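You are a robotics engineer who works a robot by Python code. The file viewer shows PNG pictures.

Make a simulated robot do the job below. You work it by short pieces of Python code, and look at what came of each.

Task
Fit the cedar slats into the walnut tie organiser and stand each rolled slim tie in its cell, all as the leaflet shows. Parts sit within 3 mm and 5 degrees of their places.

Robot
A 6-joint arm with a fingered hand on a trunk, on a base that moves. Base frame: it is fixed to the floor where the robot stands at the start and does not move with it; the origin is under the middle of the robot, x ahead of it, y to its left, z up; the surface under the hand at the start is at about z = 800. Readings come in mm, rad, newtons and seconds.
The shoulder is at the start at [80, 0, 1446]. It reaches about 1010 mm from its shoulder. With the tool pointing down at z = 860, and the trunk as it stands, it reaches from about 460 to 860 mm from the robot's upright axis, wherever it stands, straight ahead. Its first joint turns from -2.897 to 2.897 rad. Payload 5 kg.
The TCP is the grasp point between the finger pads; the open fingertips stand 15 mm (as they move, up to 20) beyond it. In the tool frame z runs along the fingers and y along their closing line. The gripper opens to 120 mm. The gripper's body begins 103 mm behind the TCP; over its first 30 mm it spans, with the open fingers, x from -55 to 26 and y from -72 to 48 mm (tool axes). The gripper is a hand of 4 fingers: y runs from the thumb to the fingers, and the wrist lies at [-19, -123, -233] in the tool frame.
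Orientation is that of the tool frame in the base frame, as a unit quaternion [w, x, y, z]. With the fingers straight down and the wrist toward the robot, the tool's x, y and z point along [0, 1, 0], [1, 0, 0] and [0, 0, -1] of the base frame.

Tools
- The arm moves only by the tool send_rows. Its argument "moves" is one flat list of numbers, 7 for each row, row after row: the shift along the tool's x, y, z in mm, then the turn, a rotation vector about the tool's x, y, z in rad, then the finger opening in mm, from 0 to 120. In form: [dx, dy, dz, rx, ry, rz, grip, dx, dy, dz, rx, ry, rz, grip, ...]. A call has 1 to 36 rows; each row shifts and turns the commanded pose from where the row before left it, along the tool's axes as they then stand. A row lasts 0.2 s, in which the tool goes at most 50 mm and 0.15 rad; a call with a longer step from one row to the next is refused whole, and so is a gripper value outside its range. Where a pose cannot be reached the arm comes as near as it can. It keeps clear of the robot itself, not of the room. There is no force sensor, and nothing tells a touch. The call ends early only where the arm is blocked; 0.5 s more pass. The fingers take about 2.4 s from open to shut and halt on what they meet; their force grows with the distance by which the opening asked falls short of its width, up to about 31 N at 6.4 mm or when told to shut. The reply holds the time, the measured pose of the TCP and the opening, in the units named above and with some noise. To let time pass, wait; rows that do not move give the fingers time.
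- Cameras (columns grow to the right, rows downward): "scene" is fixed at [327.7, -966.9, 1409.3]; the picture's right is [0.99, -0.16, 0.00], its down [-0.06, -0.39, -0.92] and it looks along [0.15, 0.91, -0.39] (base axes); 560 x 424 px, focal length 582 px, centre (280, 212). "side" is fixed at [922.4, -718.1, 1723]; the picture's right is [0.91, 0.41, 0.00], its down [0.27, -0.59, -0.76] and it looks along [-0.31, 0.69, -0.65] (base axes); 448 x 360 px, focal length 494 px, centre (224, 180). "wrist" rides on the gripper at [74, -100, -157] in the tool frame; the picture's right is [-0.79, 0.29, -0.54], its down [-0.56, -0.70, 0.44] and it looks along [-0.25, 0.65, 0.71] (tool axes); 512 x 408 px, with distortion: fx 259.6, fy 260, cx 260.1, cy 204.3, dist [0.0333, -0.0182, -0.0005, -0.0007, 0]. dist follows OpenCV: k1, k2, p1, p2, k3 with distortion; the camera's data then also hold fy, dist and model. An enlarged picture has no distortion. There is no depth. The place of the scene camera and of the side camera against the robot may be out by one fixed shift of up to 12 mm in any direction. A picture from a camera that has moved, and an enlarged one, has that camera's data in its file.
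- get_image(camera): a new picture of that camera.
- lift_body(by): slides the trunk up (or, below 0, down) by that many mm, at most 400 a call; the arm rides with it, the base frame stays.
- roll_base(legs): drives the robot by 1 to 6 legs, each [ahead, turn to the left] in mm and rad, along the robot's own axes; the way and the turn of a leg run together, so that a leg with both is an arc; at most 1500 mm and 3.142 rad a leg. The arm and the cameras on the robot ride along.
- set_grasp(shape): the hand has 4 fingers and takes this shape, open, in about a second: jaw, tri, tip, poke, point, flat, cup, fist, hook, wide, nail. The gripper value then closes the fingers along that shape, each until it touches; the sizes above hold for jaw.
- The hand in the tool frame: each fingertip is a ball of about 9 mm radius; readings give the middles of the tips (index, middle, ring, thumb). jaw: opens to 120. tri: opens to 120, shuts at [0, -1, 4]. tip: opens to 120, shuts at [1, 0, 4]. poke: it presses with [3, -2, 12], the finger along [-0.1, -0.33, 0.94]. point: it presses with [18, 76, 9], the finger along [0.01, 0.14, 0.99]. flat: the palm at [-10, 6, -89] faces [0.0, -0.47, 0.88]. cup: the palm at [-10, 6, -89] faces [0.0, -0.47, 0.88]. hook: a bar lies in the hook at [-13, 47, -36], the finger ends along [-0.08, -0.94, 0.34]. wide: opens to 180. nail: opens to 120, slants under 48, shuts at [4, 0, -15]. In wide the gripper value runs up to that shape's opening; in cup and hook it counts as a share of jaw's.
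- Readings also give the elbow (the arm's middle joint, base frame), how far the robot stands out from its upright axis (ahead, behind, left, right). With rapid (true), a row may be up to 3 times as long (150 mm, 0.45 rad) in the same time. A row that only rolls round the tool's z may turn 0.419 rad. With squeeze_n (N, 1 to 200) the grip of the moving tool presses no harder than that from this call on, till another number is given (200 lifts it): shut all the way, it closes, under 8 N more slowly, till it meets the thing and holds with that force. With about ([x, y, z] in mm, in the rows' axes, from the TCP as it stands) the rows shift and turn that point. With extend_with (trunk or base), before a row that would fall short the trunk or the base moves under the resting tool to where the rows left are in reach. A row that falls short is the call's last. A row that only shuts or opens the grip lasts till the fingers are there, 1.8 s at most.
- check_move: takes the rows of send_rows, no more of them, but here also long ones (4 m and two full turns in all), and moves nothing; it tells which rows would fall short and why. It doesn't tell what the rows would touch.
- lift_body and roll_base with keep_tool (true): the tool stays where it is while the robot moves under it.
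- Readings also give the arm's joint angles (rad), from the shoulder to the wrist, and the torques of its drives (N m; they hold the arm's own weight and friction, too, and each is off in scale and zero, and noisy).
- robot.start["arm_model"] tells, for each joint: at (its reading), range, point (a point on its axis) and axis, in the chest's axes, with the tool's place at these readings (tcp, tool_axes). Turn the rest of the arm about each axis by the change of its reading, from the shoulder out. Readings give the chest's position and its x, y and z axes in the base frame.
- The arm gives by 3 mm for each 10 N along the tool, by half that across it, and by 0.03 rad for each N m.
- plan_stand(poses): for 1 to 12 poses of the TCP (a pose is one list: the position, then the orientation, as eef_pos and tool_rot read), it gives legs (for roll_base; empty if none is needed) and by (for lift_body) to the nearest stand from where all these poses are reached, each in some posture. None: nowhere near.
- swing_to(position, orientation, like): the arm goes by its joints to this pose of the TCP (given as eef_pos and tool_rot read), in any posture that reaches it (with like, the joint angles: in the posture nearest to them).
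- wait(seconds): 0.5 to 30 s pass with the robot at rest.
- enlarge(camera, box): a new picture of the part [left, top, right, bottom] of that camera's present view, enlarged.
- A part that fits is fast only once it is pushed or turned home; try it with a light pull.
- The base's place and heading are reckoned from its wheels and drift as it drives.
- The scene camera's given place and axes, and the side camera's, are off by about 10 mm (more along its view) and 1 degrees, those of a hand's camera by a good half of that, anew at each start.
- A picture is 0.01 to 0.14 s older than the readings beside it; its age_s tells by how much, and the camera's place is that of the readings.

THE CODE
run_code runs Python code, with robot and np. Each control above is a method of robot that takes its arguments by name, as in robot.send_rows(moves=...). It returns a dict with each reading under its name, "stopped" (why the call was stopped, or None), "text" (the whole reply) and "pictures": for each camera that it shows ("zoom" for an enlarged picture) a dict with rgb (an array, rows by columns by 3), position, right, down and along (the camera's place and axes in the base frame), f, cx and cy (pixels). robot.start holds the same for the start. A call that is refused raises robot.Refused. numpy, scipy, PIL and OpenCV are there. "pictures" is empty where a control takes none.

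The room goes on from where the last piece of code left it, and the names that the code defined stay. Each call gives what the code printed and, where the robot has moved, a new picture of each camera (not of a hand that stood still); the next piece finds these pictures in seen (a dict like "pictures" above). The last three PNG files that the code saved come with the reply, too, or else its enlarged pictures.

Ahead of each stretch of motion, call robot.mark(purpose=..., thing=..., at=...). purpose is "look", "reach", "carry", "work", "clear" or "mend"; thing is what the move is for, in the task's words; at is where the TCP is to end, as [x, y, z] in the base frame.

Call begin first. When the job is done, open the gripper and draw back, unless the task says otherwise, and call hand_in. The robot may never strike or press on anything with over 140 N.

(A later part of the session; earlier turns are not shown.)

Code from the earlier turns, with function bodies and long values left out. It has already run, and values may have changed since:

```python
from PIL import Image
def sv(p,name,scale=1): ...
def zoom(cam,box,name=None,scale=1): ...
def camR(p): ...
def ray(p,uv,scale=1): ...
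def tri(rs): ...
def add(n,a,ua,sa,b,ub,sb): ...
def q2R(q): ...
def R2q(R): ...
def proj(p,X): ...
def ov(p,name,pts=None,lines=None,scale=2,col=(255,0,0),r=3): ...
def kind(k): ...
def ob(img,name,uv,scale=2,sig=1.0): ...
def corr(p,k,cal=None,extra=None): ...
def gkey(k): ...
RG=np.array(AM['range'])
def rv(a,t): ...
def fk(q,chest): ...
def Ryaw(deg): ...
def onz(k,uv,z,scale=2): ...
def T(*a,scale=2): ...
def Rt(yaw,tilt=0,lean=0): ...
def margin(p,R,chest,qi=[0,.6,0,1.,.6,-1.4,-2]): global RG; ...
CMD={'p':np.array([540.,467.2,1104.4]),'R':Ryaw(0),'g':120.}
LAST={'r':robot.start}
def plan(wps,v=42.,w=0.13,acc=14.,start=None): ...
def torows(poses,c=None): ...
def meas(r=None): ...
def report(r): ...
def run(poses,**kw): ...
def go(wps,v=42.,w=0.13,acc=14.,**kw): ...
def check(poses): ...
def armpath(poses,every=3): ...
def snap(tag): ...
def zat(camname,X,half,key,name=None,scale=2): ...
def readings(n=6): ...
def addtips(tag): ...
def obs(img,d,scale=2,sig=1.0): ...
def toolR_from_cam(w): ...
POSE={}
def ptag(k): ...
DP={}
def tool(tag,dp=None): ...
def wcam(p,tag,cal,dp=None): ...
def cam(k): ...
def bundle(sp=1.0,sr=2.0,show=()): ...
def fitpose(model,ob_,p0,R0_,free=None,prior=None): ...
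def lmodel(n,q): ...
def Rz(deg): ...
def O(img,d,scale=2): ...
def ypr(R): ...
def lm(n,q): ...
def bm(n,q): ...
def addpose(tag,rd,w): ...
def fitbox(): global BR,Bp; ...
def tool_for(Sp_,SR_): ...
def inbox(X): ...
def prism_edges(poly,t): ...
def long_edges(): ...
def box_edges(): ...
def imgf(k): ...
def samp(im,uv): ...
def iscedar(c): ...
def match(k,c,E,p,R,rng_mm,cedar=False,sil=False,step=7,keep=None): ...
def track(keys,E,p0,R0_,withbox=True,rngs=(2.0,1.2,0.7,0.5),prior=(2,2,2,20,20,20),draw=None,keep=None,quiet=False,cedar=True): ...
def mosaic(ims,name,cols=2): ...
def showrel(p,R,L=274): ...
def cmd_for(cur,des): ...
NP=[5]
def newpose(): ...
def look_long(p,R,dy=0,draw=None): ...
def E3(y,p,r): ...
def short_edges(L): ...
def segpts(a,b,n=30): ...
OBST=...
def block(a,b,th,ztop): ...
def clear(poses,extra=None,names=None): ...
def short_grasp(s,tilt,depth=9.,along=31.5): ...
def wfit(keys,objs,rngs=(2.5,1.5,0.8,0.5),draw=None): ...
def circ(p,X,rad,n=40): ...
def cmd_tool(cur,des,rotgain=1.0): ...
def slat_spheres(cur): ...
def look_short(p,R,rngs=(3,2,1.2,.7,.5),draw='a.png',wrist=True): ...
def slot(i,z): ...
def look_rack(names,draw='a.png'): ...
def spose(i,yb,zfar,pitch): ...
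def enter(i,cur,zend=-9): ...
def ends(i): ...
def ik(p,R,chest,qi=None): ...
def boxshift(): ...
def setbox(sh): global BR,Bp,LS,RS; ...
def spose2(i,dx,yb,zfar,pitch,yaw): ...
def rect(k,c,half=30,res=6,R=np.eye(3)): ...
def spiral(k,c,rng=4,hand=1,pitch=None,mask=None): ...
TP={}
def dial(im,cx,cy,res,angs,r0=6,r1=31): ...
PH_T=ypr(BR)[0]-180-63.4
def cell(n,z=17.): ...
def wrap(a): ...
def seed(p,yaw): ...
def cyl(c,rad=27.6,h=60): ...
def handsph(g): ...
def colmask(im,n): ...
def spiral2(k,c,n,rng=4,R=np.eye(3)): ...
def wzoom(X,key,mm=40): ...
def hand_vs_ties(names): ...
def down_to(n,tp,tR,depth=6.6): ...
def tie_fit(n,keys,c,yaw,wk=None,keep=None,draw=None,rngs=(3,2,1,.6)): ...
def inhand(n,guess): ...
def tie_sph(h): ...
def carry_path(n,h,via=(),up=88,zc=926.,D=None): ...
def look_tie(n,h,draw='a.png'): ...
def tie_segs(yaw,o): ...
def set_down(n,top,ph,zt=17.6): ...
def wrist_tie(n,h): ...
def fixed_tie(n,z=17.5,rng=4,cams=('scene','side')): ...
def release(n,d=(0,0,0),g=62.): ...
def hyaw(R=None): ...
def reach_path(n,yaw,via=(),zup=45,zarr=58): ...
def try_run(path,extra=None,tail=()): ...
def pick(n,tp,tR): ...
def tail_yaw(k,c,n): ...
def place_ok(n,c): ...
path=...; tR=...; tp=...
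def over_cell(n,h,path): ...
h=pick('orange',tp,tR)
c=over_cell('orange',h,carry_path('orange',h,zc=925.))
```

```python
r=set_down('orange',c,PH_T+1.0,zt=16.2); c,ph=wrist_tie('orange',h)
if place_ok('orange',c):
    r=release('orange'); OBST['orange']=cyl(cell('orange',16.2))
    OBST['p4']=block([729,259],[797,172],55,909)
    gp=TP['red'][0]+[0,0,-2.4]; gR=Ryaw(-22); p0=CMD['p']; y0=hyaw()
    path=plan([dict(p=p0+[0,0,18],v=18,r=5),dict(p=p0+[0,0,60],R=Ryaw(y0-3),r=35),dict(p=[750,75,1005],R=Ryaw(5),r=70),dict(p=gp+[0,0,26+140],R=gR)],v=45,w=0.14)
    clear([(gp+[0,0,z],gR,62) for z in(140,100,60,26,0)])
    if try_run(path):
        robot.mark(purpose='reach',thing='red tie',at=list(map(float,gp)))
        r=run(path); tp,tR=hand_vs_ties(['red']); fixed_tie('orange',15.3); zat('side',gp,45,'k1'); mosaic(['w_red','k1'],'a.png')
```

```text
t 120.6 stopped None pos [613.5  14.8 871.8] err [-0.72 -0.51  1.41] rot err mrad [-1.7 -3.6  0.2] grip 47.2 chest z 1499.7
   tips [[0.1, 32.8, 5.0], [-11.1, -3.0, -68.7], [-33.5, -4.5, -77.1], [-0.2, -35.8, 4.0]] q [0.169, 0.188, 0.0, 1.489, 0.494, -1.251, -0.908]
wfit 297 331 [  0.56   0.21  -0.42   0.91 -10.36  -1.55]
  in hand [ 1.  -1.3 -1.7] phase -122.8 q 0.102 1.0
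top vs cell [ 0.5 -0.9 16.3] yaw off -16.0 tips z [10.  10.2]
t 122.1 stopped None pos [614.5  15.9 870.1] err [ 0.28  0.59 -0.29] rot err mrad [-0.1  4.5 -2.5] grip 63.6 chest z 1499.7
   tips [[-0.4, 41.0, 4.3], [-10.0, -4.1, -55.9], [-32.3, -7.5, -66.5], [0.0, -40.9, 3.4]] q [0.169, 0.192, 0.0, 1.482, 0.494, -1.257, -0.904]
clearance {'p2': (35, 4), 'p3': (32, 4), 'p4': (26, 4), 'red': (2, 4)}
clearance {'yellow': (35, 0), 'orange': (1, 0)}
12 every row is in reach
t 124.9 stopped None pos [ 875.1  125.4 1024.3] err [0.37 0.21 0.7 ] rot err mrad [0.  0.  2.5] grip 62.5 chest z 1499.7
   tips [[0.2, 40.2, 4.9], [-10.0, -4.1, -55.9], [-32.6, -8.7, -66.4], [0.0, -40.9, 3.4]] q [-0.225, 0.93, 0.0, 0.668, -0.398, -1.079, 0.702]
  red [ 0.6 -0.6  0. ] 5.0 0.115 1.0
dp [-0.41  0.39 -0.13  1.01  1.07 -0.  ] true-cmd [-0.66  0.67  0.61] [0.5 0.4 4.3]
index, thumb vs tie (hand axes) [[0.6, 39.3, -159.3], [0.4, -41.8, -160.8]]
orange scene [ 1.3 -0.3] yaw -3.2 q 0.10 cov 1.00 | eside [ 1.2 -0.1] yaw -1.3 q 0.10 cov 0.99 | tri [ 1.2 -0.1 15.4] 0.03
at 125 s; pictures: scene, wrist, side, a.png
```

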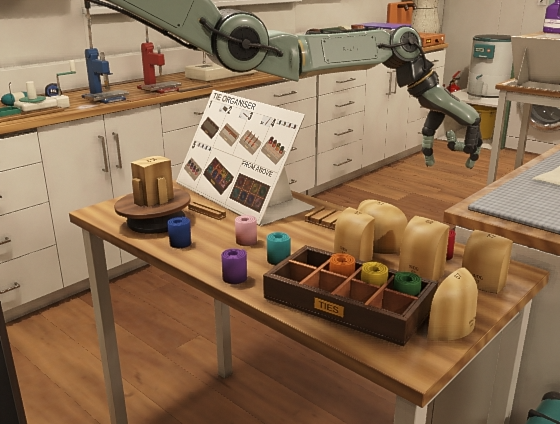

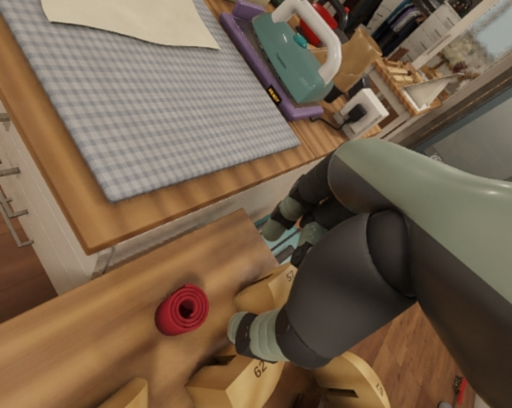

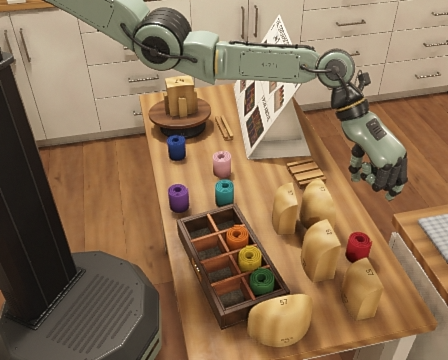

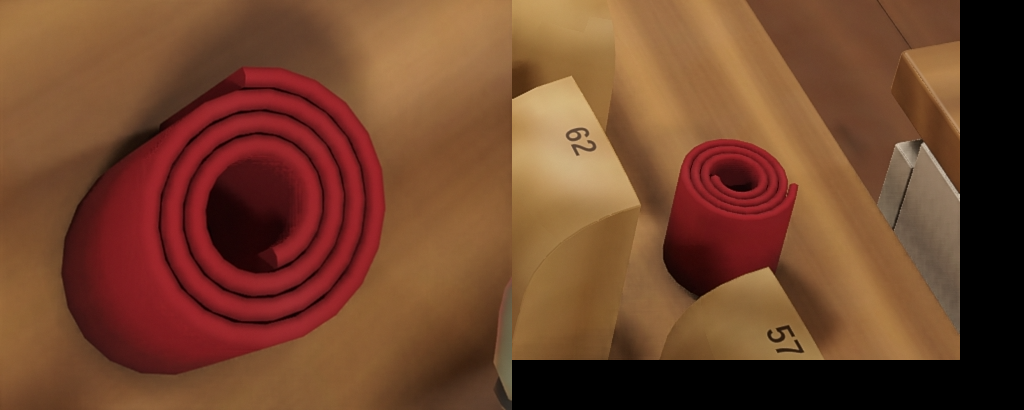

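```python
r=robot.lift_body(by=-140); CMD['p']=CMD['p']+[0,0,-140]; report(r)
tp,tR=hand_vs_ties(['red'])
y=TP['red'][1]+63.4; c=spiral2('w_red',TP['red'][0],'red')[0]; im1=dial(Image.fromarray(rect('w_red',c,32,8)),256,256,8,[y,y+172.3])
h=pick('red',tp,tR); zat('side',gp,45,'k1'); mosaic([im1,'k1'],'a.png')
```

```text
t 127.3 stopped None pos [874.3 126.5 884.9] err [-0.43  1.31  1.3 ] rot err mrad [1.7 1.1 4.2] grip 62.5 chest z 1362.7
   tips [[0.2, 40.2, 4.9], [-10.0, -4.1, -55.9], [-32.6, -8.7, -66.4], [0.0, -40.9, 3.4]] q [-0.223, 0.925, 0.0, 0.668, -0.4, -1.072, 0.702]
  red [1.3 0.3 0. ] -2.5 0.127 1.0
dp [-1.12 -0.32 -0.11 -0.12  0.45 -0.02] true-cmd [-1.89  0.43  1.16] [-0.7 -2.   4.6]
index, thumb vs tie (hand axes) [[-0.1, 38.3, -19.9], [-0.3, -42.8, -21.3]]
t 128.6 stopped None pos [875.7 124.7 856.9] err [-1.19  0.16 -0.19] rot err mrad [0.  0.  4.2] grip 62.5 chest z 1362.7
   tips [[0.2, 40.2, 4.9], [-10.0, -4.1, -55.9], [-32.6, -8.7, -66.4], [0.0, -40.9, 3.4]] q [-0.222, 0.965, 0.0, 0.506, -0.429, -0.96, 0.757]
  red [0.9 0.9 0. ] 4.5 0.126 1.0
dp [-0.82 -0.7   0.12  0.03 -0.03  0.01] true-cmd [-2.02  0.12  0.43] [-0.4 -3.4  6.5]
index, thumb vs tie (hand axes) [[-0.2, 40.6, 7.2], [-0.4, -40.6, 6.0]]
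  in hand [ 0.6 -0.3 -2.5] phase 140.7 q 0.125 1.0
t 129.7 stopped None pos [875.9 124.6 856.8] err [-0.99  0.06 -0.29] rot err mrad [0.  0.  4.2] grip 50.1 chest z 1362.7
   tips [[0.3, 33.6, 3.7], [-11.4, -4.5, -59.1], [-33.2, -7.9, -68.5], [-0.9, -34.9, 2.9]] q [-0.222, 0.965, 0.0, 0.508, -0.429, -0.96, 0.757]
  in hand [ 0.4 -0.6 -2.5] phase 137.4 q 0.123 1.0
  moved in the pinch [-0.2  0.1  0. ] -3.3
at 130 s; pictures: scene, wrist, side, a.png
```

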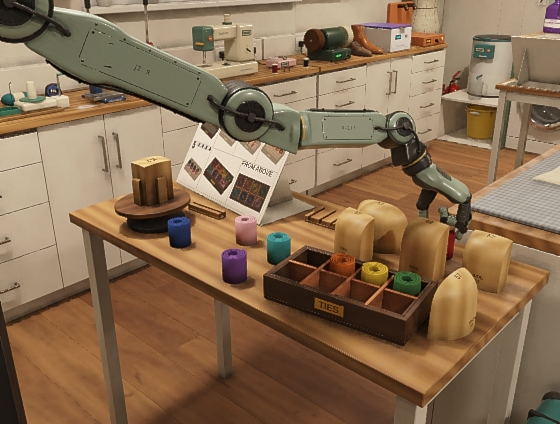

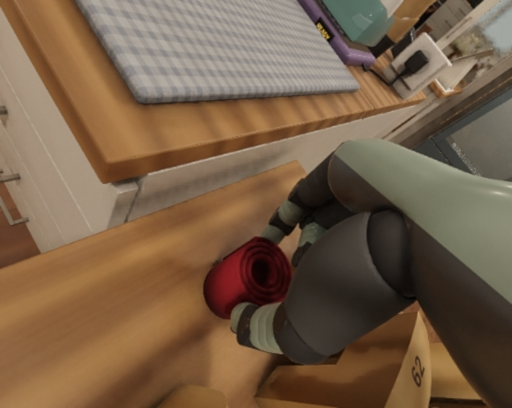

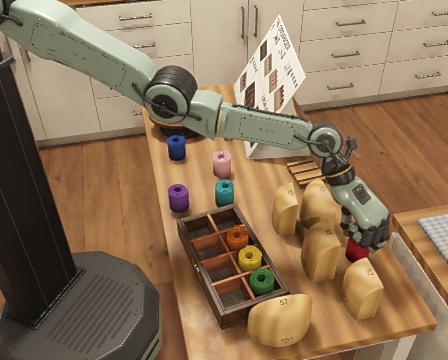

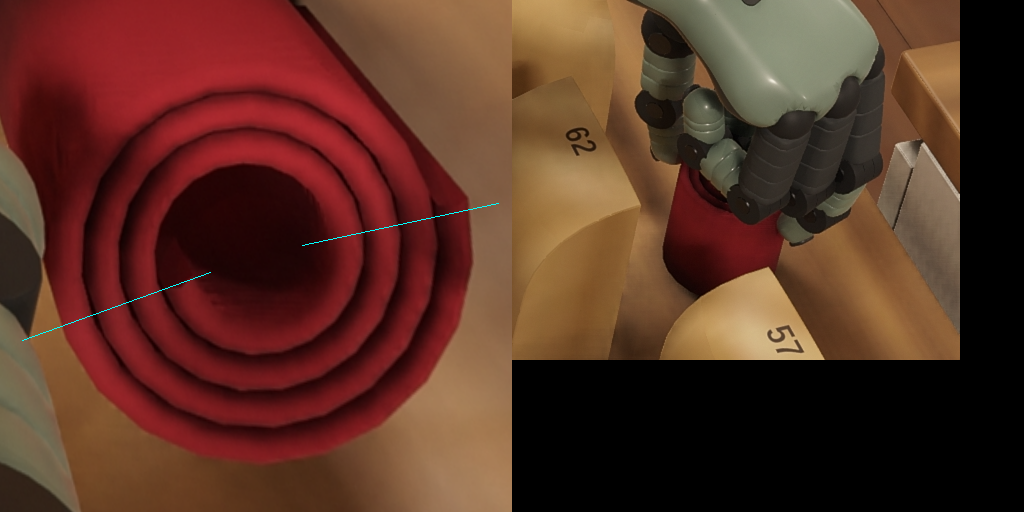

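```python
robot.mark(purpose='carry',thing='red tie',at=list(map(float,cell('red',13))))
r=robot.lift_body(by=140); CMD['p']=CMD['p']+[0,0,140]; report(r)
D=wrap(PH_T-TP['red'][1]); R1=Rz(D)@CMD['R']; cc=cell('red'); cc[2]=925; p1=cc-R1@h
path=plan([dict(p=[660,88,995],R=Rz(D*0.62)@CMD['R'],r=60),dict(p=p1+[0,0,26],R=Rz(D*0.95)@CMD['R'],r=22),dict(p=p1,R=R1,v=18)],v=45,w=0.14)
c=over_cell('red',h,path)
```

```text
t 131.9 stopped None pos [875.1 125.7 997.4] err [-1.79  1.16  0.31] rot err mrad [0.  0.  4.2] grip 48.7 chest z 1500.6
   tips [[0.6, 32.5, 4.2], [-11.2, -2.3, -68.2], [-33.1, -5.1, -78.1], [0.3, -34.9, 3.6]] q [-0.223, 0.962, 0.0, 0.517, -0.428, -0.967, 0.754]
clearance {'p1': (35, 8), 'p2': (19, 5), 'p4': (44, 4), 'orange': (14, 17)}
18 every row is in reach
t 135.8 stopped None pos [562.5  62.1 924.1] err [-0.84  0.44  1.58] rot err mrad [ 4.2 -3.8 -0.1] grip 48.5 chest z 1500.7
   tips [[0.6, 32.5, 4.2], [-11.2, -2.3, -68.2], [-33.1, -5.1, -78.1], [0.3, -34.9, 3.6]] q [0.115, 0.342, 0.0, 1.417, 0.661, -1.836, -1.614]
wfit 179 192 [-0.   -0.06 -1.62 14.93 -5.56  0.88]
  in hand [-0.3 -1.1 -2.5] phase -118.2 q 0.115 1.0
top vs cell [ 0.9  0.  68.8] yaw off -11.4 tips z [62.8 62. ]
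at 136 s; pictures: scene, wrist, side, a.png
```

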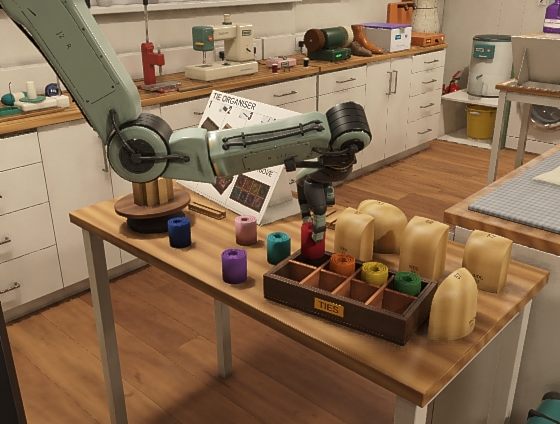

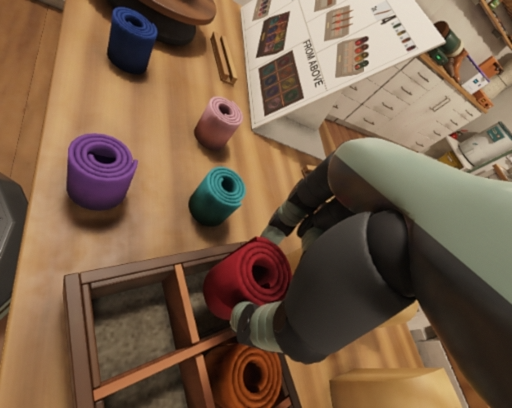

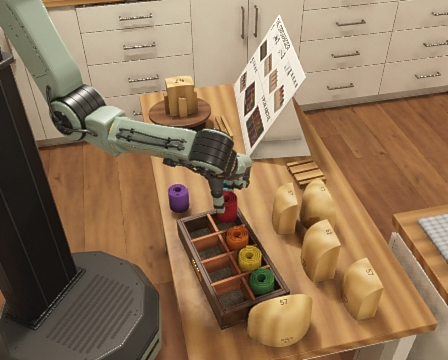

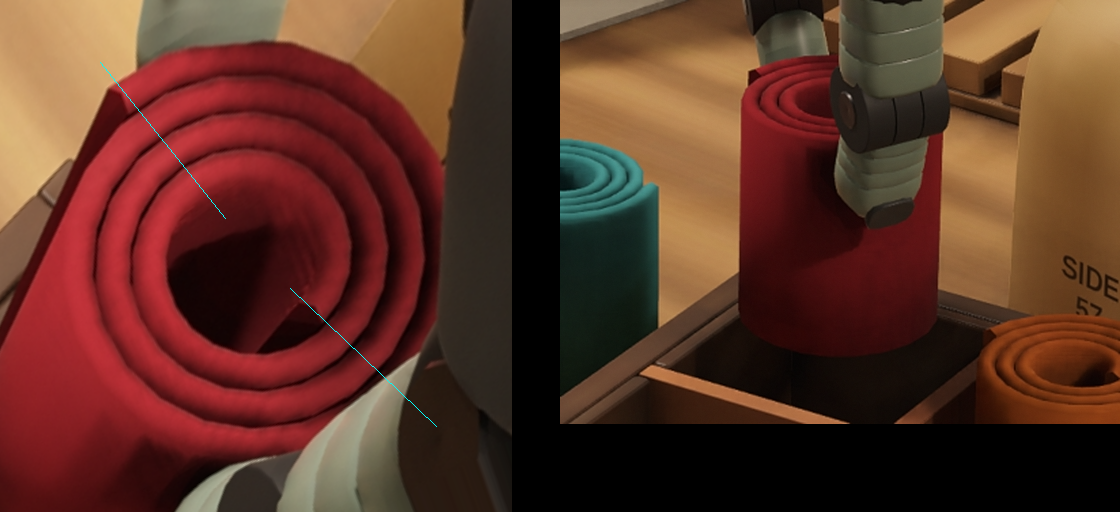

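```python
r=set_down('red',c,PH_T-0.5,zt=16.5); c,ph=wrist_tie('red',h)
def next_tie(n,c,m,yaw,others,via=(),g=61.):
    if not place_ok(n,c): print('not released'); return None
    release(n,g=g); OBST[n]=cyl(cell(n,16.2))
    path,gp=reach_path(m,yaw,via=via)
    if try_run(path,tail=[(gp,Ryaw(yaw),62)]):
        robot.mark(purpose='reach',thing=m+' tie',at=list(map(float,gp)))
        run(path); o=hand_vs_ties([m]+others); fixed_tie(n,15.3); mosaic(['f_'+n+'scene','f_'+n+'side'],'a.png'); return o
o=next_tie('red',c,'pink',-27,['blue','teal'])
```

```text
t 137.5 stopped None pos [562.6  61.2 871.1] err [-1.43  0.1   0.84] rot err mrad [-6.  -0.3 -2.8] grip 48.5 chest z 1500.7
   tips [[0.6, 32.5, 4.2], [-11.2, -2.3, -68.2], [-33.1, -5.1, -78.1], [0.3, -34.9, 3.6]] q [0.115, 0.347, 0.0, 1.258, 0.634, -1.719, -1.714]
wfit 203 218 [ 0.54  0.43 -0.67  9.19 -4.35  2.04]
  in hand [-0.3 -1.1 -2.5] phase -109.4 q 0.112 1.0
top vs cell [-0.3  0.1 16.6] yaw off -2.6 tips z [10.1 10.4]
t 139.0 stopped None pos [562.9  60.4 871.1] err [-1.13 -0.7   0.84] rot err mrad [-5.9 -2.3 -2.8] grip 60.6 chest z 1500.7
   tips [[-0.1, 39.2, 4.5], [-10.5, -4.7, -57.1], [-33.5, -9.0, -67.1], [-0.3, -40.7, 4.1]] q [0.115, 0.347, 0.0, 1.262, 0.634, -1.719, -1.712]
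clearance {'pink': (3, 20), 'teal': (42, 9), 'orange': (7, 0), 'red': (2, 0)}
20 every row is in reach
t 143.5 stopped None pos [449.9 278.1 881.7] err [0.09 0.1  0.1 ] rot err mrad [ 1.  -1.7 -2.9] grip 60.7 chest z 1500.7
   tips [[-0.1, 39.2, 4.5], [-11.1, -3.6, -56.1], [-33.1, -9.6, -66.2], [-0.3, -40.7, 4.1]] q [-0.901, 0.058, 0.0, 1.684, -0.63, -1.59, 1.312]
  pink [ 1.  -0.1  0. ] 5.1 0.135 1.0
  teal [4. 4. 0.] -102.0 0.0 0.0
dp [-0.85 -0.02 -0.13 -0.01  0.31 -0.  ] true-cmd [-1.29  0.02  0.96] [-0.2 -2.6 -3.1]
index, thumb vs tie (hand axes) [[-0.7, 38.1, -18.2], [-0.9, -41.8, -18.4]]
red scene [0.4 0.4] yaw -0.3 q 0.09 cov 1.00 | dside [0.2 0.8] yaw 2.4 q 0.10 cov 1.00 | tri [ 0.1  0.9 15.5] 0.05
at 144 s; pictures: scene, wrist, side, a.png
```

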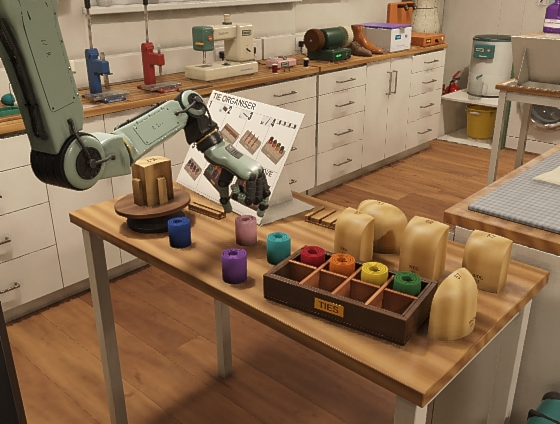

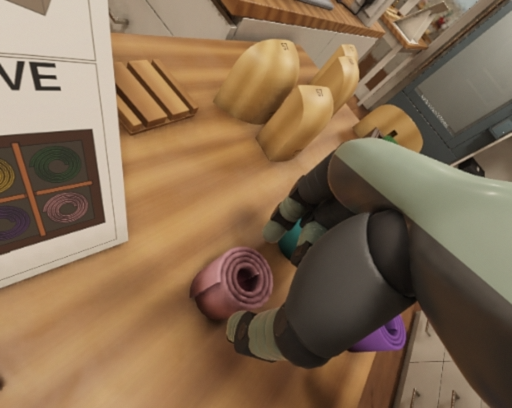

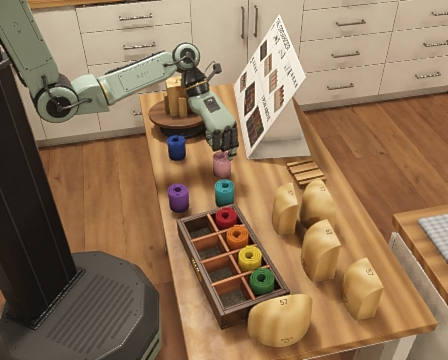

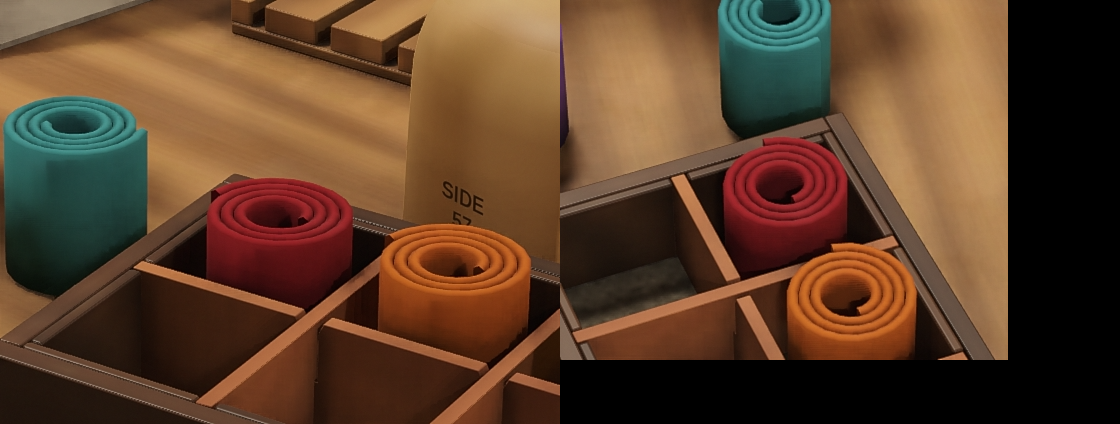

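```python
X,e=T('w0_box',(837,242),'i_wb',(792,183)); X2,e2=T('w0_box',(822,204),'i_wb',(792,183)); print(inbox(X),e,inbox(X2),e2)
print('model face',inbox([792,-85,856]),inbox([725,-160,856]),'57:',inbox([779.8,-137.8,904]))
zat('side',np.array([765,-135,860.]),45,'k1'); zat('scene',np.array([765,-135,860.]),55,'k2')
ims=[]
for k in['k1','k2']:
    ov(cam(k),'a.png',pts=OBST['p5'][::1],scale=1,r=1); ims.append(Image.open('a.png').copy())
mosaic(ims,'a.png')
```

```text
[[-180.41  -32.38   11.92]] [0.61 0.61] [[-191.68  -39.56    4.55]] [3.38 3.38]
model face [[-164.59  -85.38   -0.35]] [[-167.47   15.15   -0.25]] 57: [[-192.02  -38.68   47.69]]
at 144 s; pictures: a.png
```

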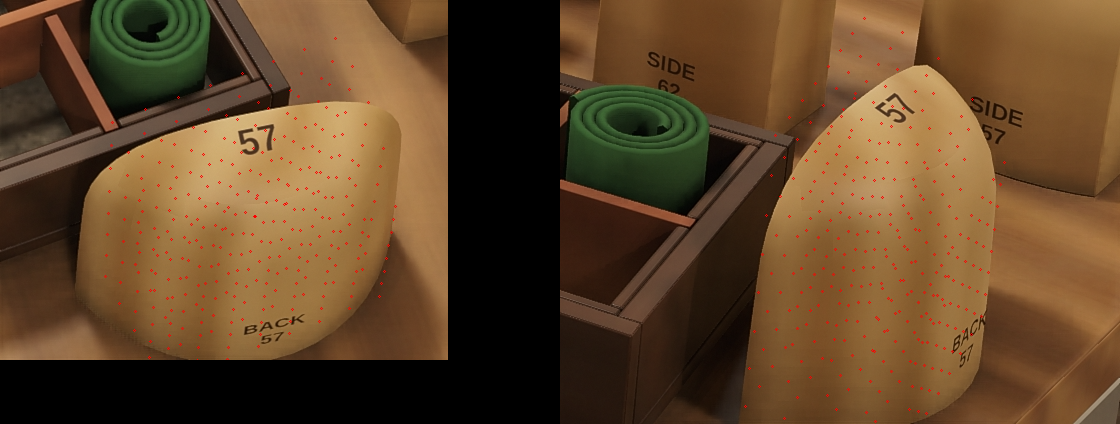

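```python
a=Bp+BR@[-177,-100,0]; b=Bp+BR@[-179,32,0]; OBST['p5']=block(a,b,-50,908)
h=pick('pink',*o)
path=carry_path('pink',h,zc=925.,up=92); clear([(path[-1][0]+[0,0,-53],path[-1][1],62)])
c=over_cell('pink',h,path)
```

```text
t 144.8 stopped None pos [451.5 278.2 857.6] err [-0.35  0.38  0.16] rot err mrad [-1.   1.7 -1.2] grip 60.7 chest z 1500.9
   tips [[-0.1, 39.2, 4.5], [-11.1, -3.6, -56.1], [-33.1, -9.6, -66.2], [-0.3, -40.7, 4.1]] q [-0.897, 0.061, 0.0, 1.606, -0.63, -1.527, 1.353]
  pink [1.1 0.  0. ] 6.2 0.128 1.0
dp [-0.98 -0.12 -0.13  0.01 -0.04  0.  ] true-cmd [-1.43  0.17 -0.08] [ 0.6 -1.6  0.6]
index, thumb vs tie (hand axes) [[0.2, 39.8, 7.1], [-0.0, -40.1, 6.8]]
  in hand [-0.2 -0.4 -2.6] phase -128.7 q 0.129 1.0
t 146.1 stopped None pos [451.6 278.2 857.8] err [-0.25  0.38  0.36] rot err mrad [ 1.7  1.  -1.2] grip 46.7 chest z 1500.9
   tips [[0.2, 31.5, 5.4], [-11.8, -3.8, -61.9], [-33.2, -8.1, -71.5], [0.6, -34.8, 3.5]] q [-0.897, 0.061, 0.0, 1.606, -0.63, -1.527, 1.353]
  in hand [-0.3 -1.1 -2.6] phase -130.8 q 0.126 1.0
  moved in the pinch [-0.5  0.3  0. ] -2.0
clearance {'p5': (22, 0), 'green': (7, 0)}
clearance {'p5': (50, 15), 'teal': (31, 6), 'green': (14, 16), 'yellow': (17, 11), 'orange': (17, 11), 'red': (18, 9)}
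17 every row is in reach
t 149.8 stopped None pos [ 664.5 -126.7  922.4] err [-0.76  1.82  0.04] rot err mrad [ 1.4 -1.4  2.1] grip 46.3 chest z 1500.9
   tips [[0.2, 31.5, 5.4], [-11.3, -2.8, -70.1], [-33.0, -4.3, -78.2], [0.6, -34.8, 3.5]] q [0.321, 0.272, 0.0, 1.518, 0.237, -1.189, -0.389]
wfit 324 380 [ -1.46   0.31   1.32 -11.87   3.93  -0.48]
  in hand [ 0.3 -1.7 -2.6] phase -101.4 q 0.106 0.99
top vs cell [ 3.4  0.3 70.7] yaw off 5.5 tips z [62.6 64.6]
at 150 s; pictures: scene, wrist, side, a.png
```

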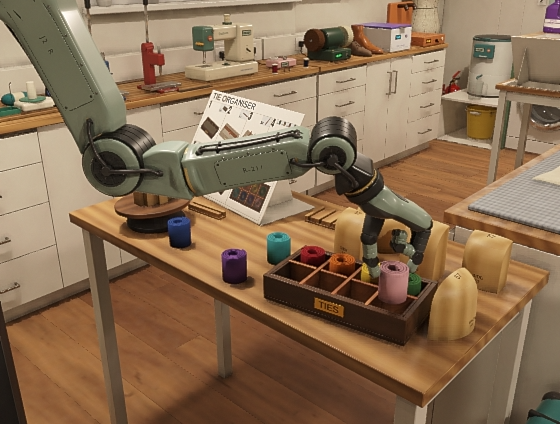

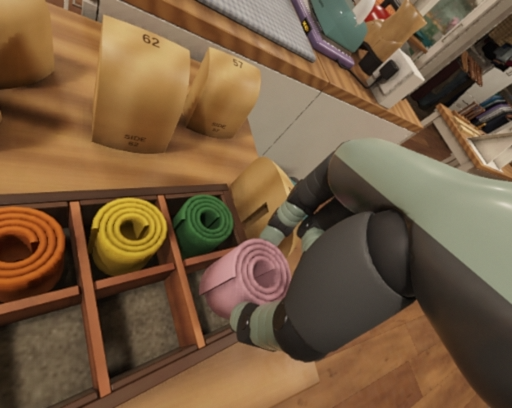

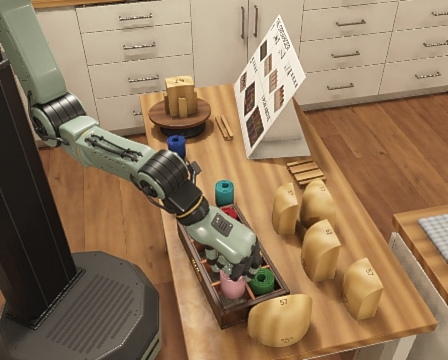

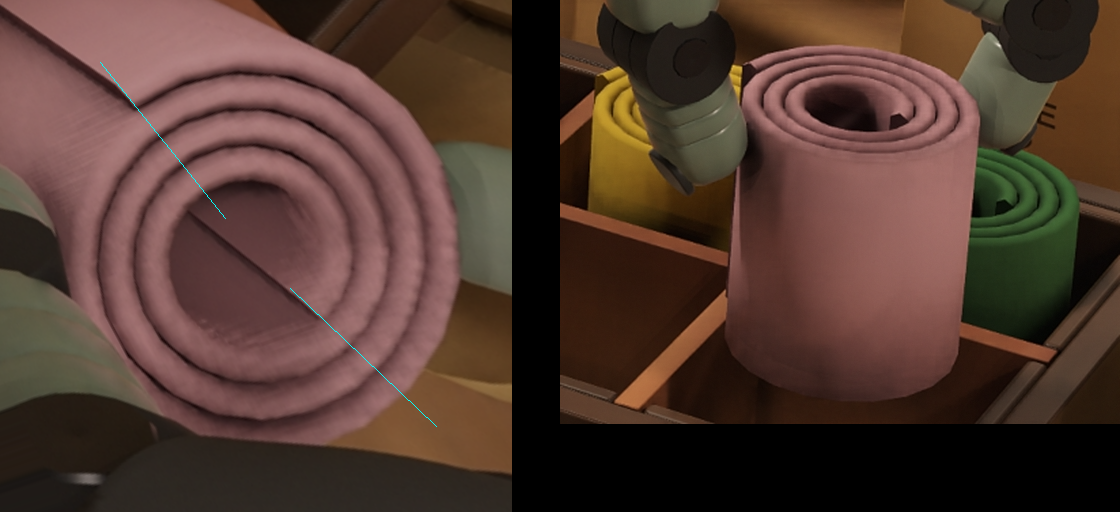

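```python
def cross(n,c):
    zat('scene',c,47,'k1'); c2,ph,a,cv=spiral2('k1',c,n,rng=5); cc=inbox(cell(n))[0]*[1,1,0]
    X,e=tri([ray(cam('k1'),proj(cam('k1'),c2)[0]),ray(cam('w_t'),proj(cam('w_t'),c)[0])])
    print('scene',(inbox(c2)[0]-cc).round(1),'cov',round(cv,2),'both',(inbox(X)[0]-cc).round(1),round(e[0],2)); return X,cv,e[0]
X,cv,e=cross('pink',c)
p,R=tie_fit('pink',['k1','w_t'],X,PH_T+63.4,keep=lambda X:X[:,2]>Bp[2]); cc=inbox(cell('pink'))[0]*[1,1,0]; print(inbox(p)-cc,inbox(p+R@[0,0,-60])-cc)
mosaic(['k1'],'a.png')
```

```text
scene [ 2.   5.1 70.7] cov 0.99 both [ 3.   0.7 69. ] 0.86
  tie fit 125 185 sd [0.1 0.1 0.1 3.4 2.7] tilt deg [0.2 0.6]
[[ 0.88  0.03 68.54]] [[1.49 0.31 8.55]]
at 150 s; pictures: a.png
```

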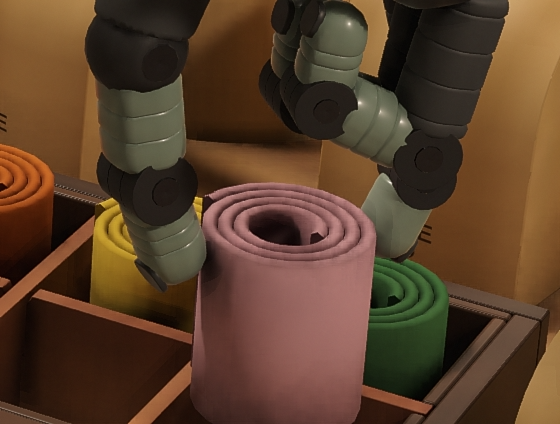

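```python
r=set_down('pink',cell('pink',69.0)+BR@[3.0,0.7,0],PH_T,zt=16.4); c,ph=wrist_tie('pink',h); X,cv,e=cross('pink',c); mosaic(['k1','w_t'],'a.png')
```

```text
t 151.6 stopped None pos [ 667.1 -129.1  870.3] err [-0.86  0.94  0.54] rot err mrad [ 1.4 -1.4  2.1] grip 46.2 chest z 1500.9
   tips [[0.2, 31.5, 5.4], [-11.3, -2.8, -70.1], [-33.0, -4.3, -78.2], [0.6, -34.8, 3.5]] q [0.323, 0.276, 0.0, 1.36, 0.257, -1.035, -0.431]
wfit 351 409 [-0.93 -0.16  1.09 -8.11  1.02 -1.58]
  in hand [ 0.3 -1.7 -2.6] phase -104.2 q 0.105 0.99
top vs cell [-0.4  0.  18. ] yaw off 2.6 tips z [10.  11.8]
scene [-3.8  4.  18. ] cov 1.0 both [-2.3 -0.1 15.5] 0.06
at 152 s; pictures: scene, wrist, side, a.png
```

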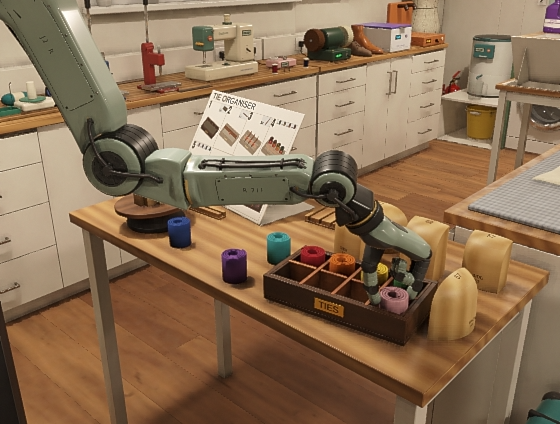

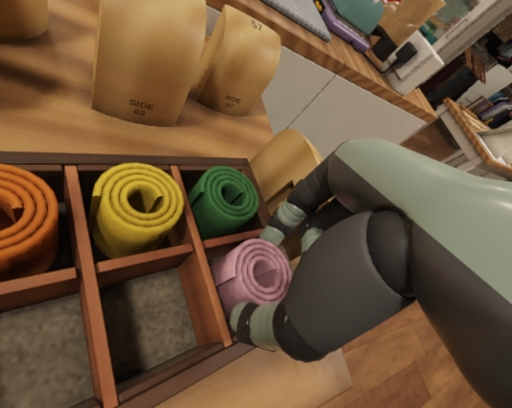

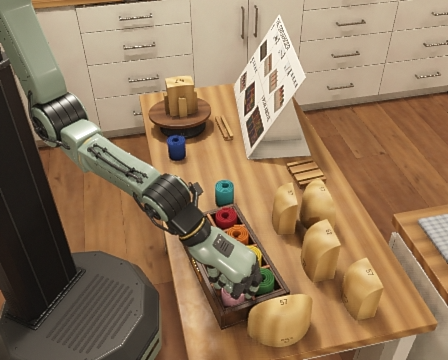

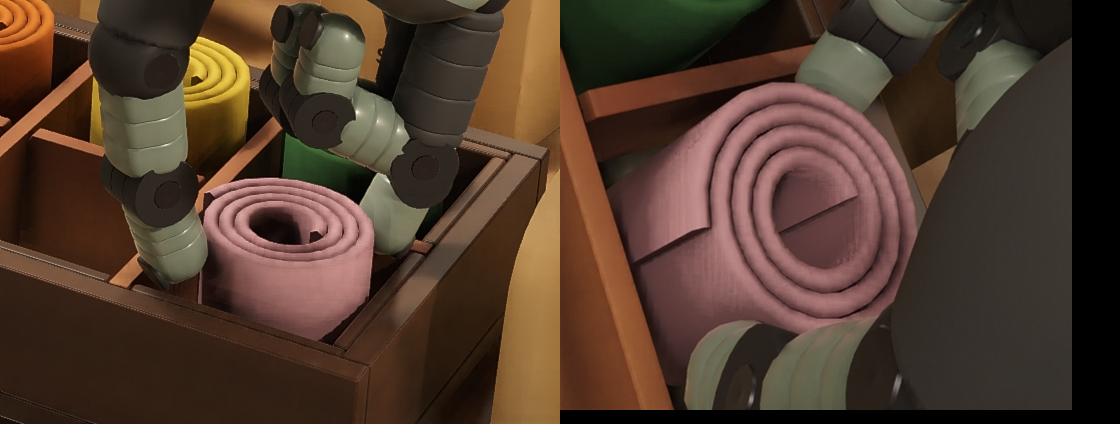

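```python
fixed_tie('pink',15.5,cams=('scene',))
robot.mark(purpose='mend',thing='pink tie',at=list(map(float,cell('pink',13))))
p0=CMD['p'].copy(); d=BR@[1.9,0.1,0]
r=run([(p0+[0,0,1.6],CMD['R'],0.),(p0+d+[0,0,1.6],CMD['R'],0.),(p0+d+[0,0,0.2],CMD['R'],0.)])
c,ph=wrist_tie('pink',h+[0,0,2.2]); X,cv,e=cross('pink',c); mosaic(['k1'],'a.png')
```

```text
pink scene [-2.2 -0. ] yaw -4.2 q 0.10 cov 1.00
t 152.5 stopped None pos [ 665.5 -128.8  870.6] err [-1.01  0.01  0.64] rot err mrad [0.  0.  2.1] grip 47.5 chest z 1500.9
   tips [[0.2, 31.5, 5.4], [-11.3, -2.8, -70.1], [-33.0, -4.3, -78.2], [2.0, -35.2, 3.8]] q [0.321, 0.272, 0.0, 1.367, 0.255, -1.038, -0.428]
wfit 370 410 [-0.89  0.51  1.05 -3.9   0.44 -1.62]
  in hand [-0.4 -0.2 -0.4] phase -114.2 q 0.105 1.0
top vs cell [-0.1 -0.8 16.1] yaw off -7.4 tips z [10.3 11.7]
scene [ 0.6 -1.3 16.1] cov 0.99 both [ 0.3 -0.7 16.5] 0.06
at 152 s; pictures: scene, wrist, side, a.png
```

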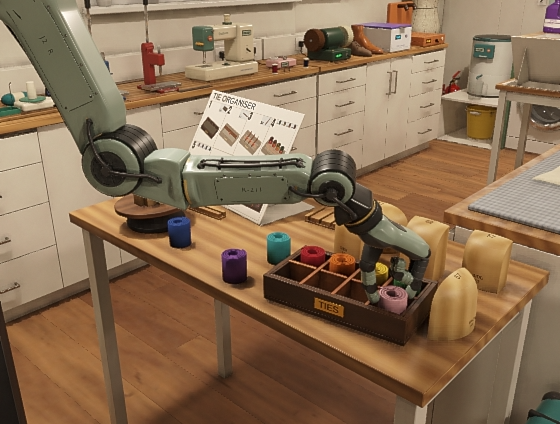

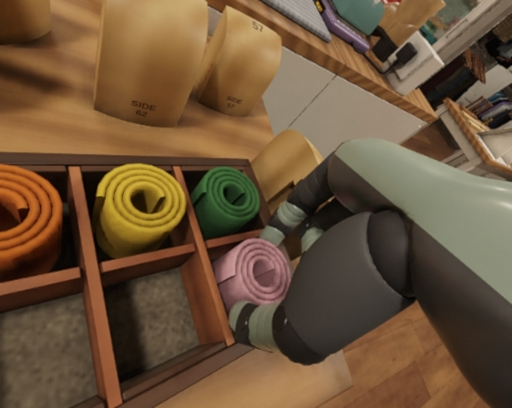

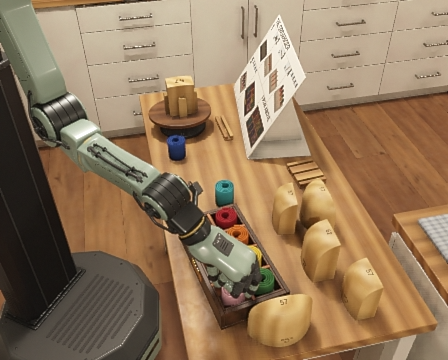

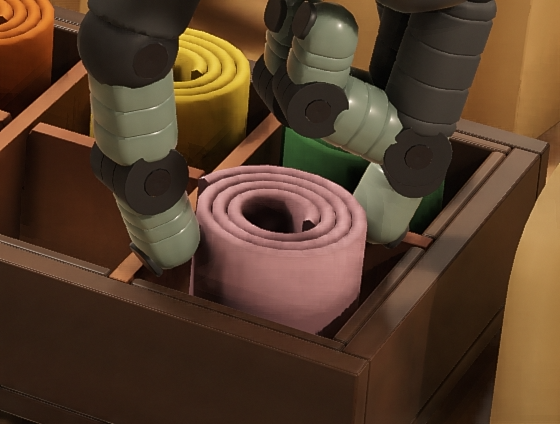

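```python
o=next_tie('pink',X,'purple',0,['teal','blue'])
```

```text
t 154.2 stopped None pos [ 662.6 -129.7  871.5] err [-3.91 -0.89  1.54] rot err mrad [ 0.   0.  -0.7] grip 62.6 chest z 1501.5
   tips [[-0.1, 39.1, 5.0], [-11.1, -4.2, -55.6], [-32.0, -7.7, -66.5], [-0.3, -43.0, 4.0]] q [0.321, 0.269, 0.0, 1.372, 0.251, -1.042, -0.426]
clearance {'p5': (23, 0), 'purple': (2, 13), 'teal': (47, 13), 'green': (9, 0), 'yellow': (31, 4), 'orange': (32, 5), 'red': (33, 7), 'pink': (0, 0)}
13 would fall short: row 9, 10, 11, 12, 13, 14 (row 9: the arm would meet the robot's body; short by 11.0 mm and 0.0 rad; the last pose is in reach with the trunk moved by -200.0 mm; with extend_with the robot looks for a place from which the rows are in reach)
at 154 s; pictures: scene, wrist, side
```

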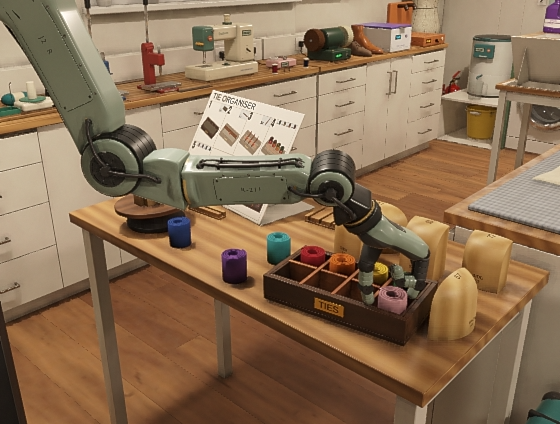

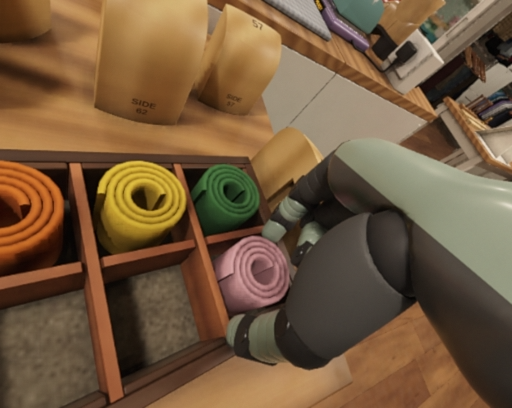

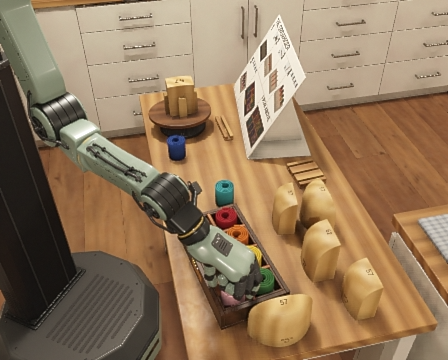

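```python
import inspect
print(RG)
print(LAST['r']['text'])
from PIL import Image
a=robot.get_image(camera='scene')['pictures']['scene']['rgb']; b=robot.get_image(camera='side')['pictures']['side']['rgb']
Image.fromarray(a).resize((1120,848),Image.LANCZOS).save('s1.png'); Image.fromarray(b).resize((1120,900),Image.LANCZOS).save('s2.png')
```

```text
[[-2.86  2.86]
 [-1.15  2.16]
 [ 0.    0.  ]
 [ 0.03  2.57]
 [-2.86  2.86]
 [-2.01  2.01]
 [-3.    3.  ]]
time_s: 154.2
eef_pos: [662.6, -129.7, 871.5]
tool_rot: [0.0, 0.691, 0.723, 0.0]
gripper_width: 62.6
shape: tip
fingertips: [[-0.1, 39.1, 5.0], [-11.1, -4.2, -55.6], [-32.0, -7.7, -66.5], [-0.3, -43.0, 4.0]]
joint angles: [0.321, 0.269, 0.0, 1.372, 0.251, -1.042, -0.426]
joint torques: [-4.05, 20.03, -1.3, 11.65, 1.18, 1.98, 0.41]
elbow: [219.1, -45.5, 1117.7]
joints allow a turn about the tool's z of: [2.094, -1.222]
trunk travel left (down, up): [-780.0, 60.0]
robot x, y, heading: [2.0, -0.9, -0.001]
stands out: [728.0, 296.0, 338.0, 338.0]
chest position: [0.1, -0.7, 1501.5]
chest axes: [[1.0, -0.0002, 0.0006], [0.0002, 1.0, 0.0003], [-0.0006, -0.0003, 1.0]]
at 154 s; pictures: s1.png, s2.png
```

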